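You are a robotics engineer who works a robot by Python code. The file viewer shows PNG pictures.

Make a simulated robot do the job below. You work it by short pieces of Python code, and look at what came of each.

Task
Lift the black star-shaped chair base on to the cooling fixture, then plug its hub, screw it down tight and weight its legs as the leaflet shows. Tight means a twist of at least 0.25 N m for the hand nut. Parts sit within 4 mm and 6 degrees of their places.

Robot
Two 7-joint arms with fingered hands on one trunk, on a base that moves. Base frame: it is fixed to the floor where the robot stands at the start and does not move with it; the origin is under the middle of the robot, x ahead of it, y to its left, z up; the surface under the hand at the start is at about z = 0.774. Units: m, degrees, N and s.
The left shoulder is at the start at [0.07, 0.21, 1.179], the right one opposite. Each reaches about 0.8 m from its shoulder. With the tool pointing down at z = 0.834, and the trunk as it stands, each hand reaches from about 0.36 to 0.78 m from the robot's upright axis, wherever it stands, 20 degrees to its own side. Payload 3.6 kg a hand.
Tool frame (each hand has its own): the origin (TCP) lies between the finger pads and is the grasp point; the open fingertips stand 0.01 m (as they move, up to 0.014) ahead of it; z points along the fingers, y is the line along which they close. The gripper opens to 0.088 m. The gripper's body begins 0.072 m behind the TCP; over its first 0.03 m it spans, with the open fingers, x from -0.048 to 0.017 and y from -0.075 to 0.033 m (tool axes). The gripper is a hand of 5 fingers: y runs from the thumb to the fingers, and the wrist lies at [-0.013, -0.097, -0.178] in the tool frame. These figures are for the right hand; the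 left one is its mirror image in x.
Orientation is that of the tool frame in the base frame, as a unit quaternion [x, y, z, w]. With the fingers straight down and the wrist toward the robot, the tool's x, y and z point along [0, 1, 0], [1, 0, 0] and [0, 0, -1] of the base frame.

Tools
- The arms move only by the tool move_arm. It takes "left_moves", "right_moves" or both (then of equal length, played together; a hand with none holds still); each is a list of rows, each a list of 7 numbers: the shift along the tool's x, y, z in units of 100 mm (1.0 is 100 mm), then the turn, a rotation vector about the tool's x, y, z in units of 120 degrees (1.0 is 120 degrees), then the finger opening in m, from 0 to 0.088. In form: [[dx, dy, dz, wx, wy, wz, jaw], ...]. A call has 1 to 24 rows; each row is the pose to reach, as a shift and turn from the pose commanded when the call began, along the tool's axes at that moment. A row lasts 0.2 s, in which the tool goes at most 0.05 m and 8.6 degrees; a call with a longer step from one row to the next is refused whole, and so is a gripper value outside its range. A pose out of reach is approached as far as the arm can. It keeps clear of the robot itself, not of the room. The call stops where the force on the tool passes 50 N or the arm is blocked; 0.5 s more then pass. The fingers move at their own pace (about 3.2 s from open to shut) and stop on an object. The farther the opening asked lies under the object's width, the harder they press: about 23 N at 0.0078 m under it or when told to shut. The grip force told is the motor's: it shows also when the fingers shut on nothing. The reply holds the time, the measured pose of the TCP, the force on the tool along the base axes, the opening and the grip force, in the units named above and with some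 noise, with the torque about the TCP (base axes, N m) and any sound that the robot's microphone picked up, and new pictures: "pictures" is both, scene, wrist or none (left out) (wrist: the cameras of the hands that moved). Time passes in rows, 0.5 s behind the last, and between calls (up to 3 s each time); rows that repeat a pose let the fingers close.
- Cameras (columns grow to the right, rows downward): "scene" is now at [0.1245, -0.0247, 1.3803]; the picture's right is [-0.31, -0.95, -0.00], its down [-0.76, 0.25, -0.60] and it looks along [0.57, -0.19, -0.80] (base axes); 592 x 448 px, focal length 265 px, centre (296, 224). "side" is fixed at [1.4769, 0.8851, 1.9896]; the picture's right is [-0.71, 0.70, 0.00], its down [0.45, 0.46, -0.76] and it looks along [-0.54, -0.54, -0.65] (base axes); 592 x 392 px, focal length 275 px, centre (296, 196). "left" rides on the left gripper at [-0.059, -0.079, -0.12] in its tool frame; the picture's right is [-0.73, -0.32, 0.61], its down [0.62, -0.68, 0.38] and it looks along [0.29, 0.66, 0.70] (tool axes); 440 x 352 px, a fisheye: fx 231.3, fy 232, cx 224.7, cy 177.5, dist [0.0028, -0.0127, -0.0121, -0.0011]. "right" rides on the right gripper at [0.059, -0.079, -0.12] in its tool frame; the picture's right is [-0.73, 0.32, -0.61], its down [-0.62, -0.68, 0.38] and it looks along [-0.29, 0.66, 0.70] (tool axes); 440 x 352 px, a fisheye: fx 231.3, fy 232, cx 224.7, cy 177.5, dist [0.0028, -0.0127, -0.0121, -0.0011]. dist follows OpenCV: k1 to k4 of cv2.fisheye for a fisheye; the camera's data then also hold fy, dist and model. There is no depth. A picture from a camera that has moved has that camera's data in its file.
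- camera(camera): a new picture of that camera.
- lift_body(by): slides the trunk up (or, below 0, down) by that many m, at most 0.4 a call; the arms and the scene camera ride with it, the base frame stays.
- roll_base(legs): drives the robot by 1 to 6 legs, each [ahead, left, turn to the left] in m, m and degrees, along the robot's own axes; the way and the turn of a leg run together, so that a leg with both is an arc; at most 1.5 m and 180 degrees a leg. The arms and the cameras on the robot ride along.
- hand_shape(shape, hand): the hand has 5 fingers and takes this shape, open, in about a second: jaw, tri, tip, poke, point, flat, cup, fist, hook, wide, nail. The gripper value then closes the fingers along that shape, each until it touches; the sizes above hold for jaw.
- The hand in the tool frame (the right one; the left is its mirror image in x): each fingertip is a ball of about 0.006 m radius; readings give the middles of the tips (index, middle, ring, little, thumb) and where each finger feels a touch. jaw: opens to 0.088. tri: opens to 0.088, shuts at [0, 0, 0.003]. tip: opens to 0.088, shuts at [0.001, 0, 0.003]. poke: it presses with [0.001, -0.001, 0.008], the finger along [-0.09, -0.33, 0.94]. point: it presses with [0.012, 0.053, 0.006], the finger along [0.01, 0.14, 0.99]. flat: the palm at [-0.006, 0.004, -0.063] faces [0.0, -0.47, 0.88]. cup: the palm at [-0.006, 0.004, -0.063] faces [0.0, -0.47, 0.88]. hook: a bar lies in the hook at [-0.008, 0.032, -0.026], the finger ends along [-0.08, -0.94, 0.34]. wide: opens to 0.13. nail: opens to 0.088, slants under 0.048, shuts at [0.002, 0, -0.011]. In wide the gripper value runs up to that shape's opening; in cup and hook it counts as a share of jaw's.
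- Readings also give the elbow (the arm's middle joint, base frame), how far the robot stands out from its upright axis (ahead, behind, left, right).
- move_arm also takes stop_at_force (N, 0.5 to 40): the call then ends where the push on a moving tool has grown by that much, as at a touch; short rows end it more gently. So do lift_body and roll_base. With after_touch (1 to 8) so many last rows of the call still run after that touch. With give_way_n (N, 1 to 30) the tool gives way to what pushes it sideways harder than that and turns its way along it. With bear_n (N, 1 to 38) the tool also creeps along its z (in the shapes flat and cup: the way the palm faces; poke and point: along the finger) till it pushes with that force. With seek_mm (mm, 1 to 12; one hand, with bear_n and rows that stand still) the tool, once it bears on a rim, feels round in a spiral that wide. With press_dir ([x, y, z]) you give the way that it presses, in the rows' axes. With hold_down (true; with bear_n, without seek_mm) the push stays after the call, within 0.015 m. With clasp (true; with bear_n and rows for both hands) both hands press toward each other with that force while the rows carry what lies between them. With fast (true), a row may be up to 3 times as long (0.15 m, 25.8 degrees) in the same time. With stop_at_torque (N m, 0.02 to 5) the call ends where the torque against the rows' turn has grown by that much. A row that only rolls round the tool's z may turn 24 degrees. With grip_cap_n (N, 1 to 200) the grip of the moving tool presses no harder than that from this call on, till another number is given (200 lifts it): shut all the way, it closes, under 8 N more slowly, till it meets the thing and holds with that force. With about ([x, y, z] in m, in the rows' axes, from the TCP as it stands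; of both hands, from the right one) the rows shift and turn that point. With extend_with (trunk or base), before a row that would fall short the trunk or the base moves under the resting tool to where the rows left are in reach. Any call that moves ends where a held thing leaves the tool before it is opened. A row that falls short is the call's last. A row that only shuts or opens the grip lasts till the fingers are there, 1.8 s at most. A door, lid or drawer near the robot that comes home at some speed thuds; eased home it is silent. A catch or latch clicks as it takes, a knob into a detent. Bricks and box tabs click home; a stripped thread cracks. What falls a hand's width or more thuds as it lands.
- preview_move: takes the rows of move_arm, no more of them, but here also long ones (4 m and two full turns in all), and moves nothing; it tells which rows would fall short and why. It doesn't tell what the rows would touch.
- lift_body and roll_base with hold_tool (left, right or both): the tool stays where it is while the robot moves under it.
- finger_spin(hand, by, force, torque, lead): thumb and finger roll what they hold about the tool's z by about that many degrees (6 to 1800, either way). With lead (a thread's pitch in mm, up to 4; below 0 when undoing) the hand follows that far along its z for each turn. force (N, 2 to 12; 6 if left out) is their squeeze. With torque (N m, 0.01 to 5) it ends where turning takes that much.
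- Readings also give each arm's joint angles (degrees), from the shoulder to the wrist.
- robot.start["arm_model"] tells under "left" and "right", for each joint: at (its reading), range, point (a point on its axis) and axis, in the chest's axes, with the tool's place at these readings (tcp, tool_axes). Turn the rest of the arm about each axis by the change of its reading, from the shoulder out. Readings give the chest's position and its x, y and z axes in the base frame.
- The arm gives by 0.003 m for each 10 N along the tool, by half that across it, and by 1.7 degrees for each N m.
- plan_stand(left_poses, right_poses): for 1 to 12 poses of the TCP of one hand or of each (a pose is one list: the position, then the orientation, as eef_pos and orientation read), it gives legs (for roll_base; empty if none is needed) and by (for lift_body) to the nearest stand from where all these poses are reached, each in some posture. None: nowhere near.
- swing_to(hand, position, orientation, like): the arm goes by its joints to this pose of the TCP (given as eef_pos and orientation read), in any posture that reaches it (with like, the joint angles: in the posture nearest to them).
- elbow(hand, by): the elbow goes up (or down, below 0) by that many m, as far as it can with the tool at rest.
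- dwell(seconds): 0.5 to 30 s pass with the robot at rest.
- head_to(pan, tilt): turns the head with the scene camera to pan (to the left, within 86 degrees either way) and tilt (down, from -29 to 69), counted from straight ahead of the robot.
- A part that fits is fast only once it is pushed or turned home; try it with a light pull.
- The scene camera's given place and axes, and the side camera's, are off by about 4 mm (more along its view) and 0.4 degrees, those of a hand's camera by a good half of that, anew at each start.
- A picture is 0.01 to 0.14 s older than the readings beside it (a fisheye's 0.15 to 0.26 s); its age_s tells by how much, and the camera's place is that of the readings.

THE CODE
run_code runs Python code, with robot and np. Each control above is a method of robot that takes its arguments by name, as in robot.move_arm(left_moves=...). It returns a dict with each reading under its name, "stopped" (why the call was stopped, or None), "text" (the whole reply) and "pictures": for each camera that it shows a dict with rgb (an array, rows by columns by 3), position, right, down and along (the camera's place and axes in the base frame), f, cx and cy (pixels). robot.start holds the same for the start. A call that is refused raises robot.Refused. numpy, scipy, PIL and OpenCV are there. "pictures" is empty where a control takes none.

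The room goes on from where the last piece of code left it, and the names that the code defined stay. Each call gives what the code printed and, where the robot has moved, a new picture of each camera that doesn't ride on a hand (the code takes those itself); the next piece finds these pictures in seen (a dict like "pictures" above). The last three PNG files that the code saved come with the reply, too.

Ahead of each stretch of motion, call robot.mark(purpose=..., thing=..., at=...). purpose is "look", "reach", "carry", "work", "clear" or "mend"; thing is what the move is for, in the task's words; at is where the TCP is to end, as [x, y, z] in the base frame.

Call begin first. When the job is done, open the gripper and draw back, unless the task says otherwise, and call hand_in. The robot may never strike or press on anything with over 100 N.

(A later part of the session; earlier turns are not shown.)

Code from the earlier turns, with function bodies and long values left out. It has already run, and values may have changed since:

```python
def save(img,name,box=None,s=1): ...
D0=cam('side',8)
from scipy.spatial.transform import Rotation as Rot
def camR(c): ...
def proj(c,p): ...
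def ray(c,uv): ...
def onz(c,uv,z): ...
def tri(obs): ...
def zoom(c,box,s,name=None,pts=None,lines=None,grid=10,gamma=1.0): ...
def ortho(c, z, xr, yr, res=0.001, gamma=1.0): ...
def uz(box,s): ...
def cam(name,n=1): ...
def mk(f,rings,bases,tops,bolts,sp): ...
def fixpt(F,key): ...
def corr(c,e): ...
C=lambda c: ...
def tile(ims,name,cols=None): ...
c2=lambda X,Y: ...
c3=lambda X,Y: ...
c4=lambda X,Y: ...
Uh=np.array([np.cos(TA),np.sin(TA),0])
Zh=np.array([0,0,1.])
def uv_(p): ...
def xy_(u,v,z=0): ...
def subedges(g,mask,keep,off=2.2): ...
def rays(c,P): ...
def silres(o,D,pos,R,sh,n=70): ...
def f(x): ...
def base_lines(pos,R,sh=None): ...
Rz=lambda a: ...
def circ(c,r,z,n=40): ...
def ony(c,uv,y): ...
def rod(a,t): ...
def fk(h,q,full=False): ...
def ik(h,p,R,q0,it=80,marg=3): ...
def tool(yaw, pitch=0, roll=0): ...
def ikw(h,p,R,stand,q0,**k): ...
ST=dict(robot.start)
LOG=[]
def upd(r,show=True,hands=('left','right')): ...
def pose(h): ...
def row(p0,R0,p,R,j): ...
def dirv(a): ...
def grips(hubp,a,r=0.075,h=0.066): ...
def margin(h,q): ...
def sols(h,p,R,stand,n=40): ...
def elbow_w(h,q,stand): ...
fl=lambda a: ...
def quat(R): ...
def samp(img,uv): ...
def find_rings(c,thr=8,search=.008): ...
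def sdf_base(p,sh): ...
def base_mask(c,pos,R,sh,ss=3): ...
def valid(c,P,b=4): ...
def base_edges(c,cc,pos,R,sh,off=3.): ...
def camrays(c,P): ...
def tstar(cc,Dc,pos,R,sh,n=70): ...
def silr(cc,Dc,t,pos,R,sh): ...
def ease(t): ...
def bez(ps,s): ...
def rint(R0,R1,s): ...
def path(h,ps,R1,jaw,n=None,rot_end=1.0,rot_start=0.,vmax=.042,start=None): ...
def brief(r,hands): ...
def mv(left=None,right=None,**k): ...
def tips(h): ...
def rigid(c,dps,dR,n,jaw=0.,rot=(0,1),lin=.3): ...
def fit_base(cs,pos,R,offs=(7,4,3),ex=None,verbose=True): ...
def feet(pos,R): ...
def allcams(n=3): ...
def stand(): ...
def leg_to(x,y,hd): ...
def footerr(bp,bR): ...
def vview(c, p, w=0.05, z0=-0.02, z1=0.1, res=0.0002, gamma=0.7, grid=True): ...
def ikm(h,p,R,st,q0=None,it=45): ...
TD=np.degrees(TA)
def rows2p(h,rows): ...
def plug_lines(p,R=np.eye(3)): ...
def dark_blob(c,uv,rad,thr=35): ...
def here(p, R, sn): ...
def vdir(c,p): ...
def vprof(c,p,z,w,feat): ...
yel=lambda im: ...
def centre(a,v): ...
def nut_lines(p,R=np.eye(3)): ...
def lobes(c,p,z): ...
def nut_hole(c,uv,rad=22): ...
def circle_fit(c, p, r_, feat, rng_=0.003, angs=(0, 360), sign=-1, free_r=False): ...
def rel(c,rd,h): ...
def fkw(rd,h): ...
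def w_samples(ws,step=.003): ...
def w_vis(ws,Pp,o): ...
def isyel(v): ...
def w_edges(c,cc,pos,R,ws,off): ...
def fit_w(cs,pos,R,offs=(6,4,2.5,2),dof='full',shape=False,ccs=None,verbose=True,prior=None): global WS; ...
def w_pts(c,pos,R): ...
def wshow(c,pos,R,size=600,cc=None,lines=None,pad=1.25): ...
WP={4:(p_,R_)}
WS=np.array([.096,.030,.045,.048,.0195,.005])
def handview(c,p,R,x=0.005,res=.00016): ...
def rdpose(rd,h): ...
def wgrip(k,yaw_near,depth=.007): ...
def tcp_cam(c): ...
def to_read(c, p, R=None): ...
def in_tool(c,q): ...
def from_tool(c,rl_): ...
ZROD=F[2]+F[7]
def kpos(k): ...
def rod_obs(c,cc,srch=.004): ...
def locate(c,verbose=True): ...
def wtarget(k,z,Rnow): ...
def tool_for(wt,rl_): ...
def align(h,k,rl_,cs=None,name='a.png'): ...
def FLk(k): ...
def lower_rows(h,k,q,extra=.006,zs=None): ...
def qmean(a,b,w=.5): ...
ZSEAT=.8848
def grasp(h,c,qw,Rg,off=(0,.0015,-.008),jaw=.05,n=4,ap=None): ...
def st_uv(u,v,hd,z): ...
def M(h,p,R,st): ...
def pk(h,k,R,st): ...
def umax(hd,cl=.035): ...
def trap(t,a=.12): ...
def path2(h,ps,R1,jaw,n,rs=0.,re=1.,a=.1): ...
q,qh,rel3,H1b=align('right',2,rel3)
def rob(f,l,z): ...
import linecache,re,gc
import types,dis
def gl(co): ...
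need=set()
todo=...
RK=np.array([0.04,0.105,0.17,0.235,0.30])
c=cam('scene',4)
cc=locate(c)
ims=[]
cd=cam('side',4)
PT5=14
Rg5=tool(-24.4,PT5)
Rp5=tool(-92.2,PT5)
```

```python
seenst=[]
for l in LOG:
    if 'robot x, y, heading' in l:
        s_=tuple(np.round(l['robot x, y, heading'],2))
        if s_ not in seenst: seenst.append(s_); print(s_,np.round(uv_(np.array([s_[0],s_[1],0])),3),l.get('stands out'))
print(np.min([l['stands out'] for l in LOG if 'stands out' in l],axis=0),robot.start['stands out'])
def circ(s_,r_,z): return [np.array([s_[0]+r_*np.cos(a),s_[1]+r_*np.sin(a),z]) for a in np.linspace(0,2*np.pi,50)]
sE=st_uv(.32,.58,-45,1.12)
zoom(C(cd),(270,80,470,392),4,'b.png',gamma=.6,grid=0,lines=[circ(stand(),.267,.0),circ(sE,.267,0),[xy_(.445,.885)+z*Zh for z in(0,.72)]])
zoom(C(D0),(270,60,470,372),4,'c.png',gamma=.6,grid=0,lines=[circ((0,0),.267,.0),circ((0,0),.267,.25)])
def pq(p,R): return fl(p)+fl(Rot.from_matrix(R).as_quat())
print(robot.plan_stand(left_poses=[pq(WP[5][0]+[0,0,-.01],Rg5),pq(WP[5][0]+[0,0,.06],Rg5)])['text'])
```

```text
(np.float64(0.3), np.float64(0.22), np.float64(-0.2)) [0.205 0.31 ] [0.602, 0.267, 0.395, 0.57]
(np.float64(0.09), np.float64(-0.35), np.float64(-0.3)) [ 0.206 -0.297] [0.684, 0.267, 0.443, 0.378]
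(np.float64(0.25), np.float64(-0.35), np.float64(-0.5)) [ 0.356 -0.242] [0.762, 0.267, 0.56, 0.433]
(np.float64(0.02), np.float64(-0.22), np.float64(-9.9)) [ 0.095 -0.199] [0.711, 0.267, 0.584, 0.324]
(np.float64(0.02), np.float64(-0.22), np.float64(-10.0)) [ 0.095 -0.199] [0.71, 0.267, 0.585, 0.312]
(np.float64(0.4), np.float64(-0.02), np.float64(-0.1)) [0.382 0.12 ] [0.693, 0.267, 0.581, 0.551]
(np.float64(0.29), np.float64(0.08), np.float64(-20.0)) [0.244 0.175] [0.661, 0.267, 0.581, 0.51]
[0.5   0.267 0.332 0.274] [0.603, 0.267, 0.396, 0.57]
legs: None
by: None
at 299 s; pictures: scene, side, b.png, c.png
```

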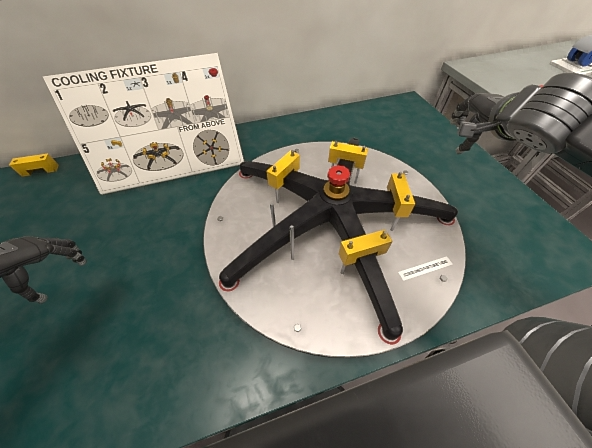

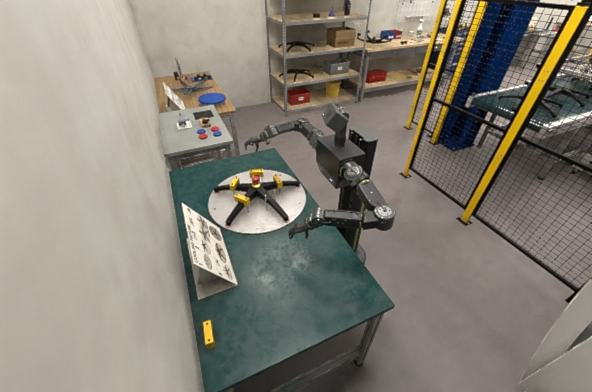

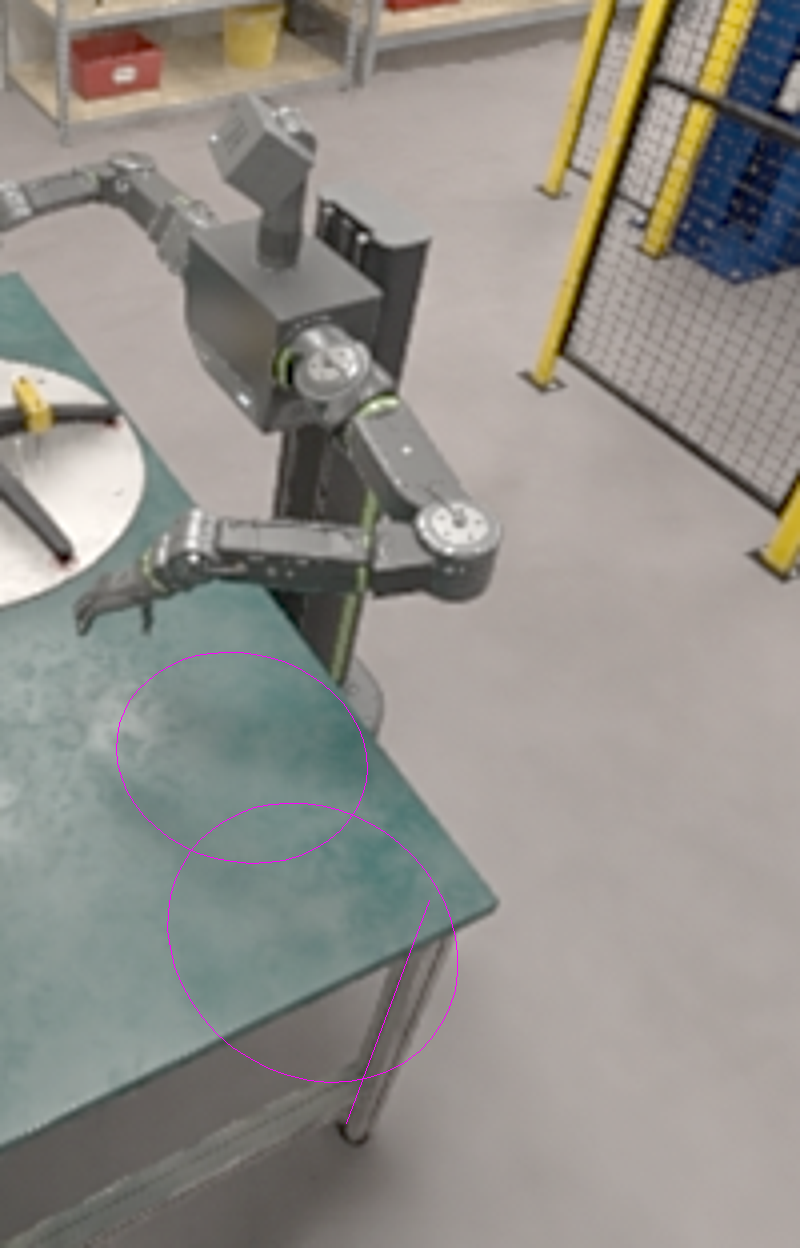

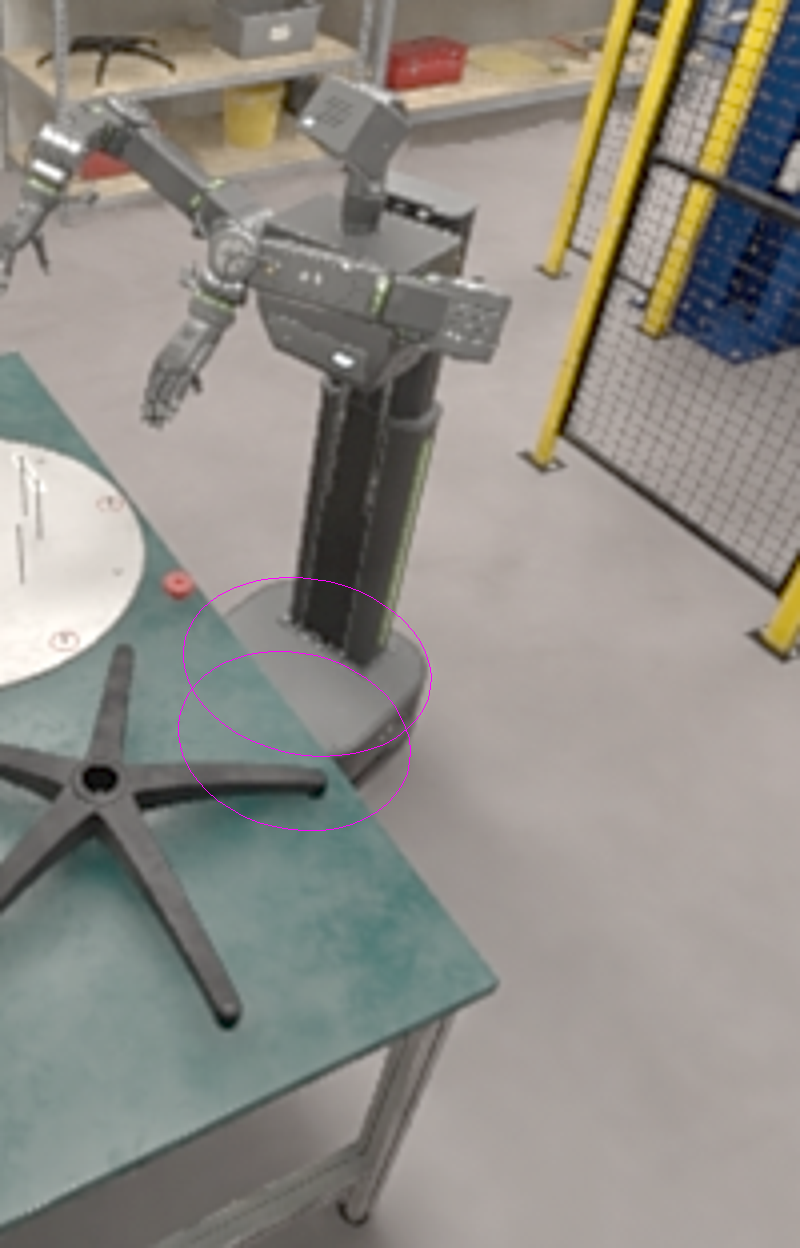

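```python
def onz(c,uv,z):
    cc=C(c); D_=camrays(c,np.array([uv],float))[0]@camR(cc).T; return cc['position']+D_*(z-cc['position'][2])/D_[2]
zoom(C(D0),(305,135,395,265),9,'c.png',gamma=.5,grid=10)
for z in (.2,.25,.3):
    print(z,[onz(D0,(270+X/4-.5,60+Y/4-.5),z).round(3) for X,Y in [(291,622),(352,655),(380,660),(340,755),(420,690),(428,655),(220,615),(270,583)]])
print([np.round(uv_(onz(cd,(270+X/4-.5,80+Y/4-.5),z)),3) for X,Y,z in [(497,902,.762),(345,700,.762),(20,272,.762),(352,1132,0.0)]])
```

```text
0.2 [array([-0.114, -0.123,  0.2  ]), array([-0.127,  0.04 ,  0.2  ]), array([-0.159,  0.093,  0.2  ]), array([0.124, 0.191, 0.2  ]), array([-0.146,  0.206,  0.2  ]), array([-0.249,  0.16 ,  0.2  ]), array([-0.014, -0.254,  0.2  ]), array([-0.185, -0.242,  0.2  ])]
0.25 [array([-0.069, -0.094,  0.25 ]), array([-0.082,  0.063,  0.25 ]), array([-0.113,  0.115,  0.25 ]), array([0.162, 0.21 , 0.25 ]), array([-0.101,  0.225,  0.25 ]), array([-0.201,  0.18 ,  0.25 ]), array([ 0.028, -0.222,  0.25 ]), array([-0.138, -0.211,  0.25 ])]
0.3 [array([-0.025, -0.066,  0.3  ]), array([-0.038,  0.087,  0.3  ]), array([-0.068,  0.137,  0.3  ]), array([0.2 , 0.23, 0.3 ]), array([-0.055,  0.244,  0.3  ]), array([-0.153,  0.2  ,  0.3  ]), array([ 0.069, -0.19 ,  0.3  ]), array([-0.092, -0.179,  0.3  ])]
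[array([0.395, 0.934]), array([0.393, 0.613]), array([ 0.389, -0.65 ]), array([0.444, 0.899])]
at 299 s; pictures: c.png
```

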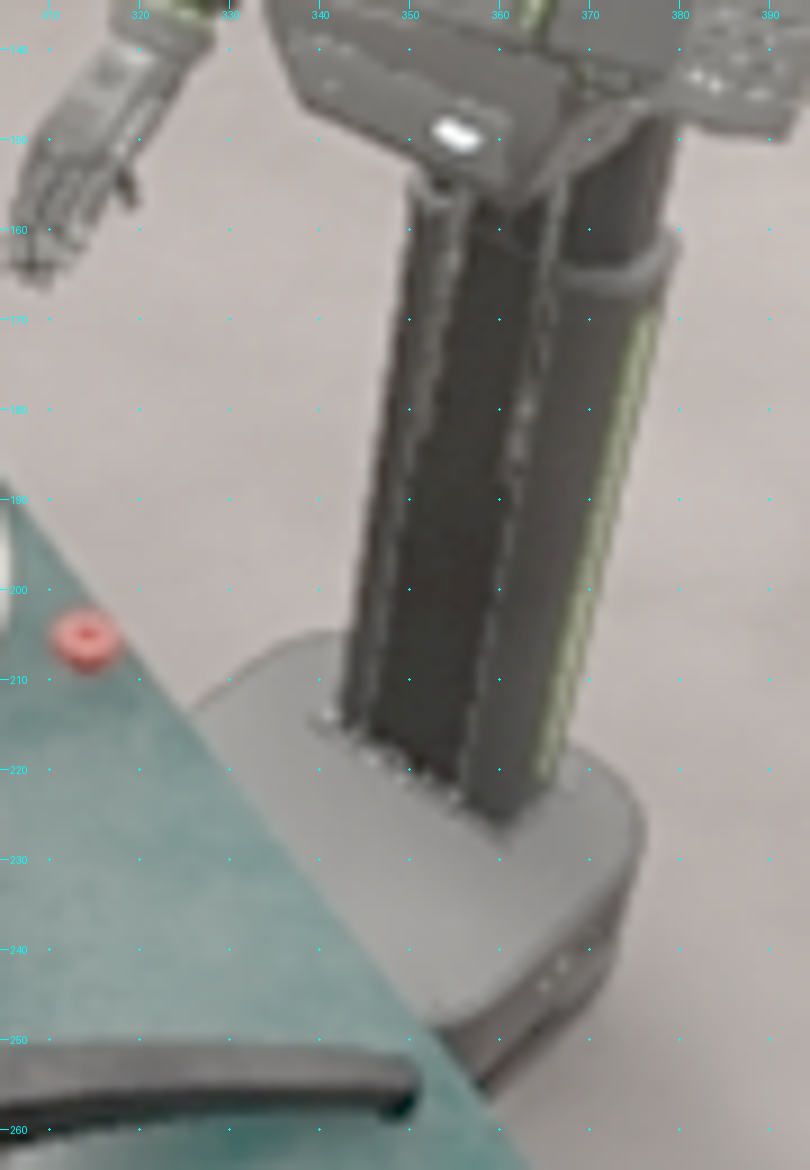

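```python
for u_,v_,hd_ in [(.322,.57,-48),(.31,.57,-48),(.335,.57,-48),(.322,.555,-48),(.322,.585,-48)]:
    s_=st_uv(u_,v_,hd_,1.12); qq_,m=ikm('left',WP[5][0]+[0,0,-.01],Rg5,s_)
    print(u_,v_,hd_,qq_.round(),round(m),elbow_w('left',qq_,s_).round(3),'leg in robot frame',(Rz(-s_[2])@(xy_(.444,.899)-[s_[0],s_[1],0])).round(3))
sE=st_uv(.322,.565,-48,1.12)
robot.mark(purpose='reach',thing='leg weight',at=fl(WP[5][0]+[0,0,-.01]))
r=upd(robot.roll_base(legs=[leg_to(*sE[:3])]),False); brief(r,['left','right']); print(stand(),uv_(np.r_[stand()[:2],0]),stand()[2]-TD)
```

```text
0.322 0.57 -48 [ 48.  71. -67.  39.  76. -20.  24.] 17 [1.019 0.449 1.045] leg in robot frame [-0.163  0.311  0.   ]
0.31 0.57 -48 [ 53.  66. -70.  28.  89. -20.   7.] 6 [1.006 0.424 1.038] leg in robot frame [-0.155  0.32   0.   ]
0.335 0.57 -48 [ 44.  75. -65.  48.  65. -20.  37.] 26 [1.032 0.466 1.052] leg in robot frame [-0.172  0.301  0.   ]
0.322 0.555 -48 [ 47.  71. -66.  37.  82. -19.  17.] 15 [1.014 0.438 1.044] leg in robot frame [-0.174  0.321  0.   ]
0.322 0.585 -48 [ 49.  70. -68.  41.  70. -21.  30.] 19 [1.025 0.459 1.044] leg in robot frame [-0.152  0.301  0.   ]
t 301.9 stopped: None chest [0.4969, 0.4226, 1.1216]
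  left [0.9374 0.1327 0.9048] yaw -107.83 z [ 0.006  0.001 -1.   ] F [0.1, 0.5, 0.5] T [0.0, -0.02, 0.03] open 0.0629 grip 0.0 q [59.9, 86.0, -66.0, 121.9, 88.4, -49.1, -5.9]
  right [ 0.2368 -0.1713  1.0074] yaw -92.54 z [-0.018 -0.346 -0.938] F [0.8, -0.3, 0.6] T [0.01, 0.0, 0.0] open 0.0533 grip 0.0 q [119.6, 102.8, -110.9, 128.1, 43.5, -65.2, 57.9]
[  0.495    0.4282 -67.8   ] [0.3163 0.573 ] -47.557624680861224
at 302 s; pictures: scene, side
```

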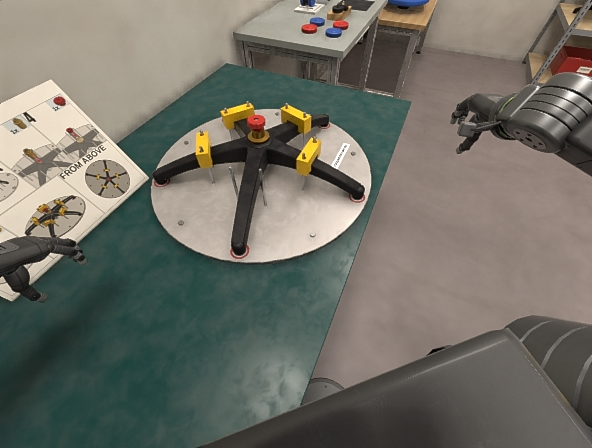

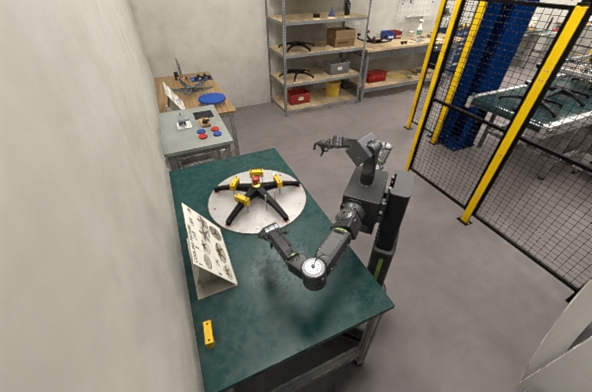

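```python
cd=cam('side',6); q5=fit_w([cd],*WP[5],dof='flat',offs=(3,2))
pre5=WP[5][0]+.03*Zh-.014*Uh
rr=path2('left',[xy_(.87,.72)+.91*Zh,xy_(1.1,.73)+.9*Zh,pre5],Rg5,.047,n=16,rs=0,re=.9)
pl,Rl=pose('left')
for r_ in rr:
    p_=pl+Rl@np.array(r_[:3])/10; R_=Rl@Rot.from_rotvec(np.array(r_[3:6])*120,degrees=True).as_matrix()
    print(np.round(uv_(p_),3),round(p_[2],3),'cam',np.round(uv_(p_+R_@[-.08,-.079,-.12]),3),'fing',np.round(uv_(p_+R_@[0,.06,0]),3))
print(robot.preview_move(left_moves=rr+[row(pl,Rl,WP[5][0]-.01*Zh,Rg5,.047),row(pl,Rl,WP[5][0]-.013*Zh+.006*Uh,Rg5,.047)])['text'])
```

```text
weight [1.3859 0.2551 0.8062] zyx [66.36  0.    0.  ] n [211] med 0.77 sd [0.2  0.32 0.31] 
max step 0.04527674892989904 6.5100375304009095
[0.836 0.462] 0.905 cam [0.748 0.534] fing [0.84  0.402]
[0.839 0.482] 0.905 cam [0.743 0.546] fing [0.85  0.423]
[0.845 0.508] 0.906 cam [0.741 0.563] fing [0.863 0.45 ]
[0.856 0.538] 0.906 cam [0.744 0.583] fing [0.879 0.483]
[0.871 0.573] 0.906 cam [0.753 0.606] fing [0.9   0.521]
[0.893 0.608] 0.905 cam [0.77 0.63] fing [0.928 0.559]
[0.921 0.641] 0.904 cam [0.796 0.651] fing [0.962 0.597]
[0.956 0.669] 0.901 cam [0.829 0.666] fing [1.001 0.63 ]
[0.996 0.691] 0.896 cam [0.868 0.676] fing [1.044 0.658]
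[1.036 0.707] 0.89 cam [0.909 0.678] fing [1.088 0.679]
[1.076 0.716] 0.882 cam [0.951 0.675] fing [1.13  0.694]
[1.112 0.721] 0.872 cam [0.991 0.668] fing [1.168 0.705]
[1.142 0.722] 0.862 cam [1.027 0.658] fing [1.2   0.713]
[1.167 0.722] 0.852 cam [1.055 0.65 ] fing [1.225 0.717]
[1.185 0.721] 0.843 cam [1.074 0.649] fing [1.243 0.717]
[1.196 0.72 ] 0.836 cam [1.085 0.648] fing [1.254 0.716]
every row is in reach
left fingertips at the last pose, as now bent (base frame): [[1.423, 0.235, 0.798], [1.429, 0.247, 0.798], [1.434, 0.261, 0.8], [1.437, 0.273, 0.812], [1.358, 0.269, 0.781]]
at 302 s; pictures: scene, side
```

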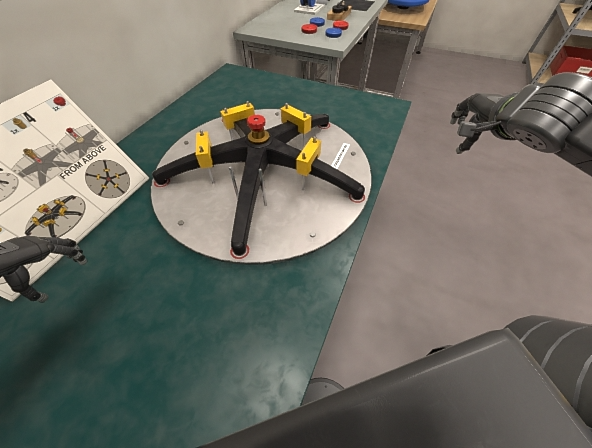

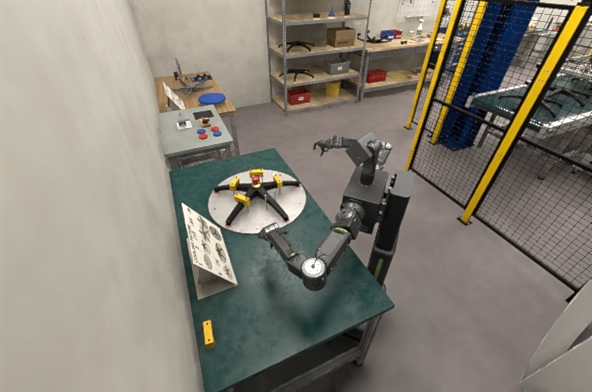

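```python
r=upd(robot.hand_shape(shape='tri',hand='left'),False)
rr=path2('left',[xy_(.87,.72)+.91*Zh,xy_(1.1,.73)+.9*Zh,pre5+.002*Zh],Rg5,.047,n=16,rs=0,re=.9)
r=mv(left=rr); print(r['left_fingertips'])
cL=cam('left',4); cd=cam('side',4)
q5=fit_w([cL],*q5,dof='xyzyaw',offs=(10,8,6,4,2.5,2)); in_tool(cL,q5)
tile([wshow(cL,*q5,size=600,pad=2),zoom(C(cL),(0,0,440,352),600/352,grid=0,gamma=.7,lines=[[xy_(1.265,v_)+.762*Zh for v_ in np.linspace(.66,.93,10)]])],'a.png')
zoom(C(cd),(170,270,290,370),8,'b.png',gamma=.7,grid=0)
```

```text
max step 0.04507800793625235 6.50952873046073
t 307.2 stopped: None chest [0.499, 0.4241, 1.1215]
  left [1.3717 0.2608 0.8397] yaw -24.35 z [ 0.22  -0.099 -0.97 ] F [0.2, 0.5, 0.0] T [-0.01, 0.02, -0.02] open 0.0465 grip 0.1 q [59.9, 79.8, -81.0, 54.0, 66.3, -23.5, 39.8]
   left joints allow a turn about the tool's z of : [0.0, -70.0]
[[-0.0081, 0.0287, 0.004], [0.0068, 0.0285, 0.003], [0.021, -0.0062, -0.0471], [0.0294, -0.0075, -0.0514], [-0.0005, -0.0291, 0.003]]
weight [1.3822 0.2558 0.8067] zyx [65.59  0.    0.  ] n [164] med 0.58 sd [0.28 0.1  0.34 0.14] 
  in tool: top at [ 0.3  4.4 34.3] twist 0.1 down axis [  0.1 -13.9]
at 307 s; pictures: scene, side, a.png, b.png
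```

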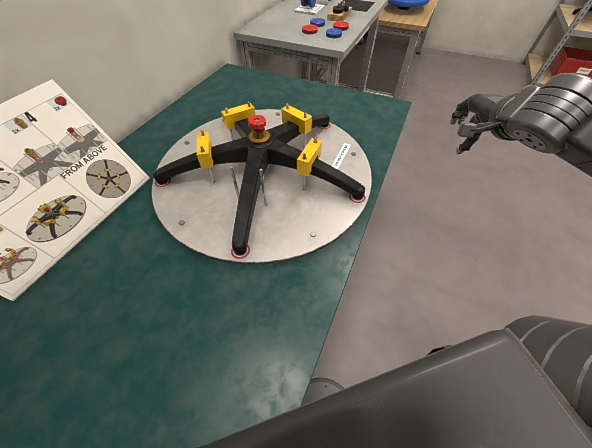

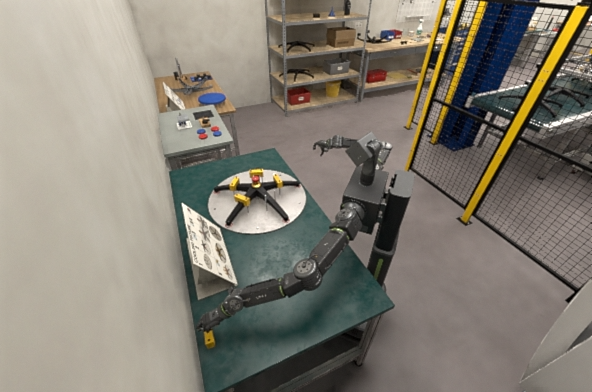

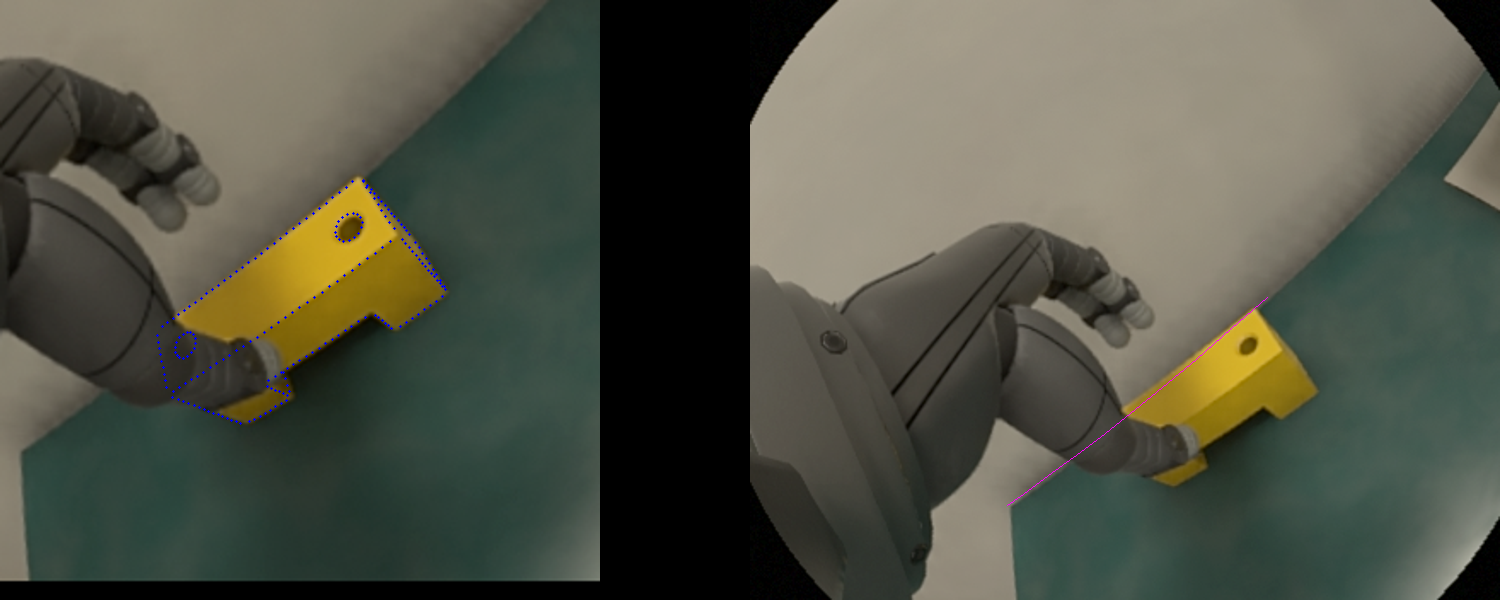

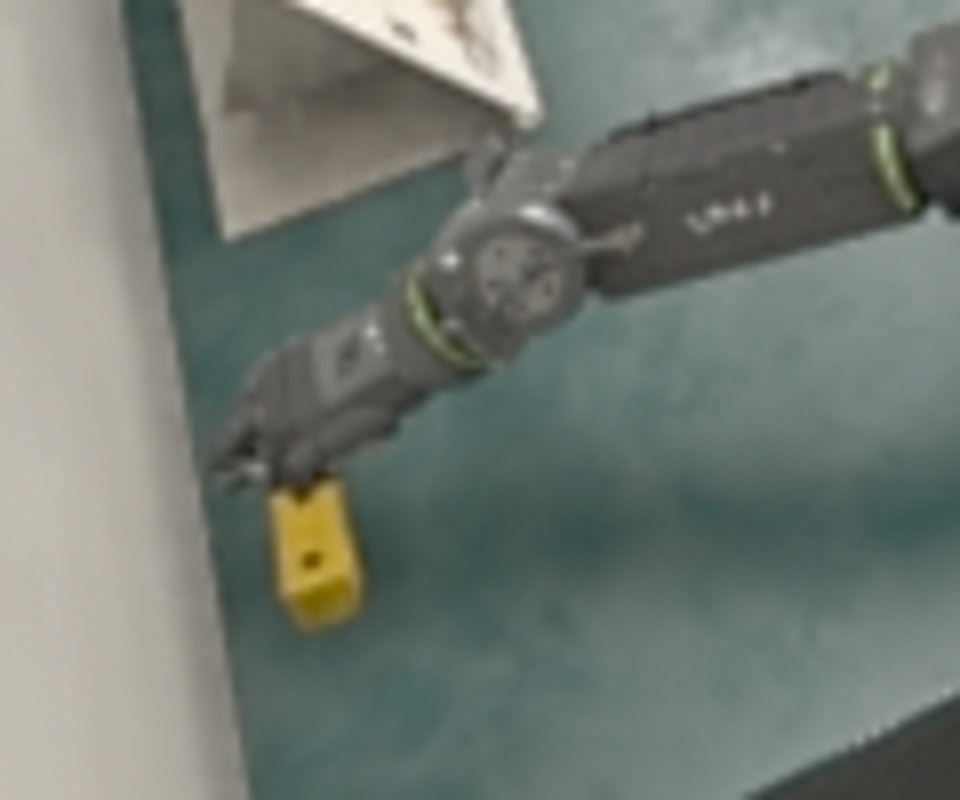

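```python
g5=grasp('left',cL,q5,Rg5,off=(-.0005,.0045,-.0092),jaw=.047,n=4,ap=np.array([0,0,.033]))
print(g5)
```

```text
t 308.3 stopped: None chest [0.499, 0.424, 1.1215]
  left [1.3804 0.2555 0.796 ] yaw -24.35 z [ 0.22  -0.099 -0.97 ] F [-0.1, 0.9, 0.4] T [-0.02, -0.02, -0.01] open 0.0465 grip 0.1 q [55.7, 71.7, -80.6, 40.7, 77.5, -17.8, 28.6]
   left joints allow a turn about the tool's z of : [0.0, 0.0]
weight [1.384  0.2566 0.8042] zyx [65.29  0.    0.  ] n [135] med 0.58 sd [0.18 0.06 0.18 0.13] 
  in tool: top at [ 1.4  3.5 -6. ] twist 0.3 down axis [ -0.1 -13.8]
t 309.9 stopped: None chest [0.4991, 0.4237, 1.1215]
  left [1.3825 0.2568 0.7949] yaw -24.35 z [ 0.22  -0.099 -0.97 ] F [0.9, -0.8, -0.8] T [0.03, 0.05, -0.01] open 0.0224 grip 23.5 q [55.3, 71.2, -80.3, 39.7, 79.1, -17.4, 26.9]
   left_mean force : [0.83, -0.71, 0.21]
   left_touch : [[-0.0057, 0.0167, 0.0031], [0.0078, 0.0161, 0.0035], None, None, [0.0002, -0.0149, 0.0027]]
   right_mean force : [-0.17, 0.08, 0.07]
   left joints allow a turn about the tool's z of : [0.0, 0.0]
weight [1.3843 0.2567 0.8066] zyx [65.31  0.07  0.25] n [146] med 0.65 sd [0.15 0.07 0.17 0.12 0.15 0.12] 
  in tool: top at [  0.7   4.3 -11.3] twist 0.3 down axis [ -0.2 -14. ]
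((array([1.3843, 0.2567, 0.8066]), array([[ 0.4178, -0.9085,  0.0045],
       [ 0.9085,  0.4178, -0.0008],
       [-0.0012,  0.0044,  1.    ]])), (array([ 0.0007,  0.0043, -0.0113]), array([[ 1.    ,  0.0059,  0.0037],
       [ 0.0048, -0.9695,  0.2449],
       [ 0.005 , -0.2448, -0.9696]])))
at 310 s; pictures: scene, side, g.png
```

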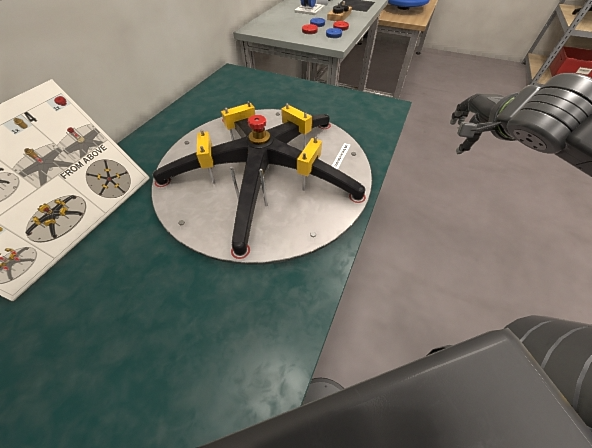

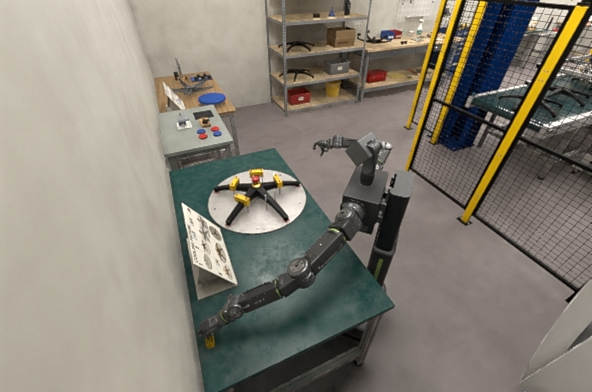

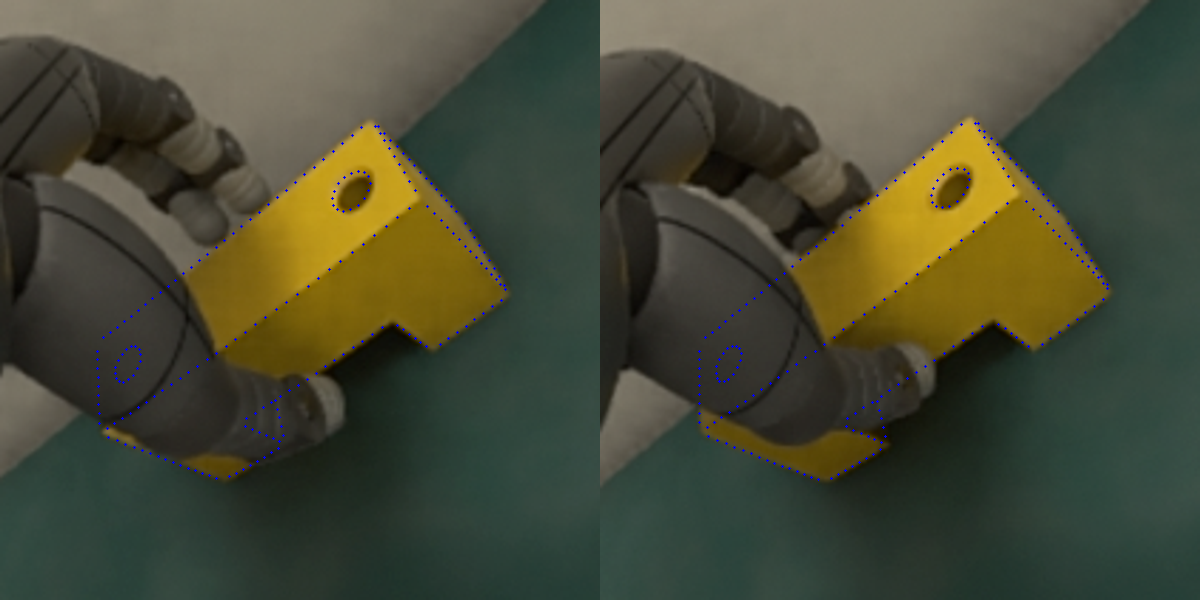

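```python
q5,rel5=g5
wt5=wtarget(4,ZROD+.045+.022,Rz(-68)@q5[1]); pt5,Rt5=tool_for(wt5,rel5); print(pt5)
for u_,v_,hd_ in [(.19,.08,-15),(.22,.12,-15),(.22,.18,-15),(.2,.1,-20),(.18,.1,-22),(.2,.0,-20),(.17,.05,-25)]:
    s_=st_uv(u_,v_,hd_,1.12); ph,Rh=here(pt5,Rt5,s_); print(u_,v_,hd_,pk('left',4,Rt5,s_),ikm('left',pt5,Rt5,s_)[0].round(),np.round(uv_(ph),3))
sF=st_uv(.19,.09,-18,1.12); ph,Rh=here(pt5,Rt5,sF); pl,Rl=pose('left')
rr=path2('left',[pl+.09*Zh-.02*Uh,xy_(1.1,.73)+.93*Zh,xy_(.86,.72)+.95*Zh,ph],Rh,0.,n=19,rs=.18,re=1.)
for r_ in rr:
    p_=pl+Rl@np.array(r_[:3])/10; R_=Rl@Rot.from_rotvec(np.array(r_[3:6])*120,degrees=True).as_matrix()
    print(np.round(uv_(p_),3),round(p_[2],3),'cam',np.round(uv_(p_+R_@[-.08,-.079,-.12]),3))
print(robot.preview_move(left_moves=rr+[row(pl,Rl,ph-.085*Zh,Rh,0.)])['text'])
lg=leg_to(*sF[:3]); s0=stand(); print(lg)
def arcpose(s0,lg,t):
    th=np.radians(lg[2]*t)+1e-9; d_=np.array([[np.sin(th),-(1-np.cos(th))],[1-np.cos(th),np.sin(th)]])/th@np.array(lg[:2])*t
    return np.r_[s0[:2],0]+Rz(s0[2])@np.r_[d_,0],s0[2]+lg[2]*t
for t in np.linspace(0,1,6):
    o_,h_=arcpose(s0,lg,t); f_=lambda p:np.round(uv_(o_+Rz(h_-s0[2])@(np.array(p)-np.r_[s0[:2],0])),3)
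    print(np.round(uv_(o_),3),'L',f_(ph),'R',f_(pose('right')[0]),'Relb',f_(ST['right_elbow']),'table leg',(Rz(-h_)@(xy_(.444,.899)-o_)).round(3))
```

```text
[ 0.6755 -0.1666  0.9562]
0.19 0.08 -15 25 [ 88.  63. -91. 119.  89. -37.  -2.] [0.737 0.301]
0.22 0.12 -15 20 [ 90.  58. -93. 124.  76. -37.  15.] [0.691 0.284]
0.22 0.18 -15 25 [ 92.  46. -96. 119.  69. -37.  26.] [0.658 0.233]
0.2 0.1 -20 19 [ 87.  69. -90. 124.  82. -38.   7.] [0.741 0.326]
0.18 0.1 -22 22 [ 86.  70. -89. 121.  86. -38.   2.] [0.768 0.332]
0.2 0.0 -20 18 [ 81.  87. -84. 125. 104. -39. -21.] [0.788 0.414]
0.17 0.05 -25 21 [ 80.  84. -83. 122.  98. -38. -13.] [0.808 0.398]
max step 0.05333336464653225 6.924721015048334
[1.204 0.719] 0.809 cam [1.093 0.647]
[1.195 0.72 ] 0.829 cam [1.084 0.648]
[1.179 0.72 ] 0.852 cam [1.068 0.648]
[1.152 0.72 ] 0.874 cam [1.04  0.649]
[1.118 0.716] 0.893 cam [1.    0.655]
[1.077 0.708] 0.908 cam [0.953 0.661]
[1.032 0.693] 0.92 cam [0.904 0.661]
[0.987 0.671] 0.93 cam [0.856 0.655]
[0.944 0.642] 0.937 cam [0.811 0.642]
[0.904 0.607] 0.943 cam [0.772 0.623]
[0.869 0.568] 0.947 cam [0.74 0.6 ]
[0.839 0.527] 0.949 cam [0.715 0.574]
[0.814 0.485] 0.952 cam [0.697 0.547]
[0.794 0.445] 0.953 cam [0.685 0.521]
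[0.778 0.409] 0.954 cam [0.679 0.497]
[0.766 0.377] 0.955 cam [0.678 0.477]
[0.757 0.35 ] 0.956 cam [0.682 0.46 ]
[0.75  0.329] 0.956 cam [0.688 0.446]
[0.746 0.315] 0.956 cam [0.688 0.434]
every row is in reach
left fingertips at the last pose, as now bent (base frame): [[0.793, 0.026, 0.871], [0.805, 0.018, 0.872], [0.835, 0.044, 0.918], [0.844, 0.041, 0.922], [0.818, 0.054, 0.864]]
[0.1571554694900931, -0.4798341545986172, 29.557624680861224]
[0.316 0.573] L [0.746 0.315] R [ 0.283 -0.078] Relb [-0.034  0.194] table leg [-0.154  0.314  0.   ]
[0.271 0.483] L [0.726 0.27 ] R [ 0.305 -0.169] Relb [-0.039  0.07 ] table leg [-0.148  0.426  0.   ]
[0.236 0.388] L [0.71  0.224] R [ 0.336 -0.256] Relb [-0.03  -0.054] table leg [-0.129  0.536  0.   ]
[0.21  0.291] L [0.698 0.176] R [ 0.377 -0.34 ] Relb [-0.008 -0.177] table leg [-0.1    0.644  0.   ]
[0.195 0.191] L [0.692 0.127] R [ 0.426 -0.419] Relb [ 0.026 -0.297] table leg [-0.059  0.748  0.   ]
[0.19 0.09] L [0.691 0.077] R [ 0.482 -0.493] Relb [ 0.072 -0.412] table leg [-0.008  0.848  0.   ]
at 310 s; pictures: scene, side
```

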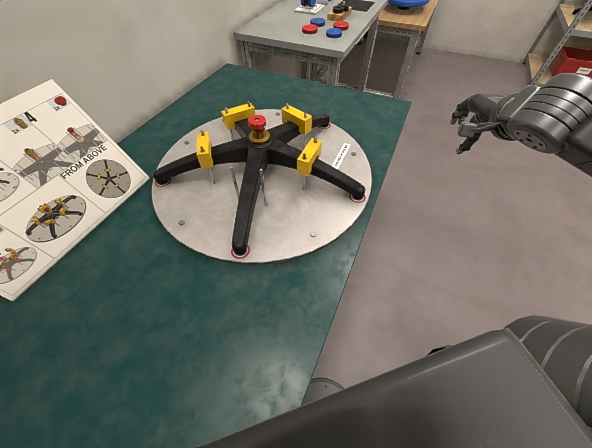

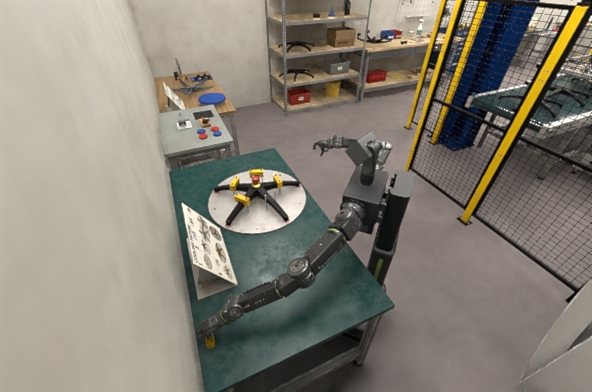

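```python
robot.mark(purpose='carry',thing='leg weight',at=fl(pt5-(wt5[0][2]-ZSEAT)*Zh))
rr=path2('left',[pl+.1*Zh-.01*Uh,xy_(1.1,.73)+.93*Zh,xy_(.86,.72)+.95*Zh,ph+.006*Zh],Rh,0.,n=22,rs=.18,re=1.)
r=mv(left=rr)
cL=cam('left',4); q5=fit_w([cL],*from_tool(cL,rel5),offs=(8,6,4,2.5,2)); rel5=in_tool(cL,q5)
tile([wshow(cL,*q5,size=600,pad=1.6)],'a.png')
```

```text
max step 0.046330516878657316 5.980440876632649
t 315.5 stopped: None chest [0.4983, 0.4221, 1.1195]
  left [0.8084 0.0385 0.9615] yaw -121.53 z [-0.121 -0.216 -0.969] F [0.9, 0.2, -7.4] T [0.04, 0.03, 0.01] open 0.0193 grip 22.7 q [69.9, 66.3, -68.3, 123.6, 82.6, -45.7, 2.4]
   left_touch : [[-0.0088, 0.014, 0.0032], [0.0079, 0.0142, 0.0031], None, None, [-0.0001, -0.0174, 0.0033]]
   left joints allow a turn about the tool's z of : [150.0, -180.0]
weight [0.8102 0.0377 0.9727] zyx [-31.59   1.98  -3.13] n [160] med 0.57 sd [0.07 0.14 0.15 0.15 0.11 0.11] 
  in tool: top at [  1.4   2.2 -10.3] twist -0.4 down axis [ -2.5 -11. ]
at 315 s; pictures: scene, side, a.png
```

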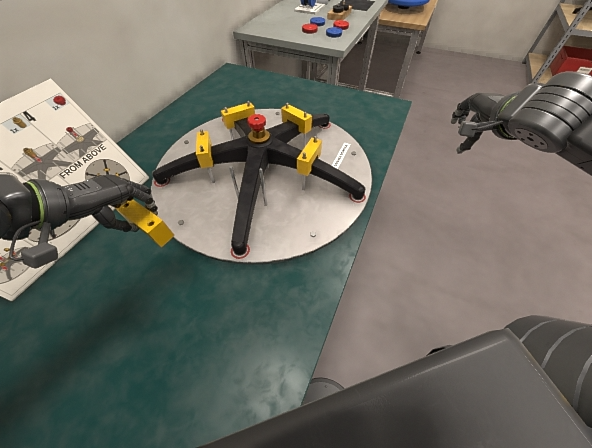

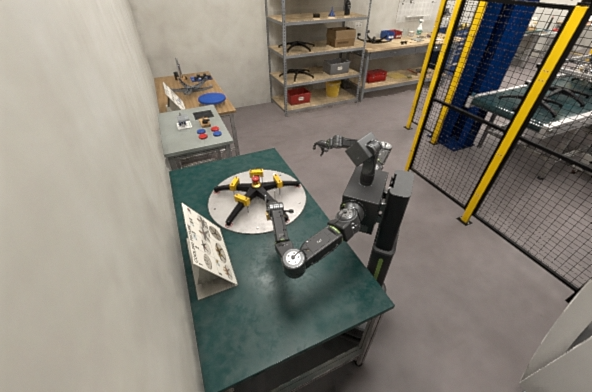

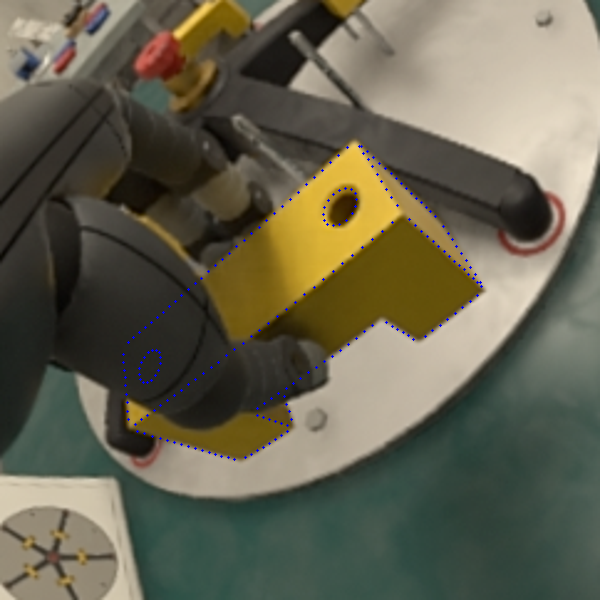

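```python
r=upd(robot.roll_base(legs=[leg_to(*sF[:3])]),False); brief(r,['left']); print(stand(),sF)
cL=cam('left',4); q5=fit_w([cL],*from_tool(cL,rel5),offs=(8,6,4,2.5,2)); rel5b=in_tool(cL,q5)
wt5=wtarget(4,ZROD+.045+.013,q5[1]); pt5,Rt5=tool_for(wt5,rel5b); print((pt5-pose('left')[0])*1000)
if not r['stopped'] and np.linalg.norm(rel5b[0]-rel5[0])<.003 and np.linalg.norm(pt5-pose('left')[0])<.04:
    rel5=rel5b
    r=mv(left=path('left',[pt5+.004*Zh,pt5],Rt5,0.,n=3))
    q,qh,rel5,H5=align('left',4,rel5)
```

```text
t 318.9 stopped: None chest [0.2096, 0.0062, 1.1203]
  left [ 0.6717 -0.1698  0.9621] yaw -91.11 z [ 0.006 -0.244 -0.97 ] F [-0.5, 0.2, -8.0] T [0.02, 0.02, 0.04] open 0.0189 grip 23.1 q [69.9, 66.3, -68.3, 123.6, 82.6, -45.7, 2.3]
   left_touch : [[-0.0088, 0.0136, 0.0028], [0.005, 0.0139, 0.0029], None, None, [-0.0005, -0.0169, 0.0028]]
[  0.2078   0.0115 -37.3   ] (np.float64(0.20940440192049292), np.float64(0.018702846209084176), np.float64(-38.24237531913877), 1.12)
weight [ 0.6722 -0.1686  0.9734] zyx [-3.3   1.84 -2.89] n [150] med 0.56 sd [0.05 0.18 0.19 0.16 0.1  0.1 ] 
  in tool: top at [  0.4   2.1 -10.4] twist 1.5 down axis [ -2.4 -11.3]
[  4.5087   1.8313 -13.5028]
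t 319.8 stopped: None chest [0.2099, 0.0066, 1.1203]
  left [ 0.6753 -0.167   0.9479] yaw -90.80 z [ 0.037 -0.199 -0.979] F [-0.1, -0.1, -7.8] T [0.0, 0.02, 0.02] open 0.019 grip 22.3 q [69.7, 65.3, -69.5, 123.4, 78.5, -47.9, 4.3]
   left_touch : [[-0.0087, 0.0144, 0.0032], [0.0075, 0.0133, 0.0032], None, None, [-0.0032, -0.0171, 0.0022]]
   left joints allow a turn about the tool's z of : [160.0, -170.0]
  located scene [-1.2  0.2 -0.1 -1.2  0.4  2.2] rods [ 3  3  2  0  5  0  0  6  1 11] edges 181 med 0.23
  located left [-2.4  1.   1.8  9.1  2.5 -1.2] rods [ 5  1  4  0  1  0  0  0  8 10] edges 164 med 0.35
  in tool: top at [  0.6   1.9 -10.2] twist -0.8 down axis [ -3.4 -11. ]
hand cam only ([array([ 1.3, -3.1, 14. ]), array([ 1.3, -0.9, 12.1])], array([-0.6,  1.5,  1.8]))
weight [ 0.6786 -0.1697  0.9589] zyx [-0.29  1.4  -0.68] n [189, 158] med 1.41 sd [0.05 0.11 0.15 0.17 0.11 0.09] 
all cams ([array([ 1.4, -3.4, 13.6]), array([ 1.4, -1. , 11.9])], array([-0.6,  1.4,  1.9]))
at 320 s; pictures: scene, side, a.png
```

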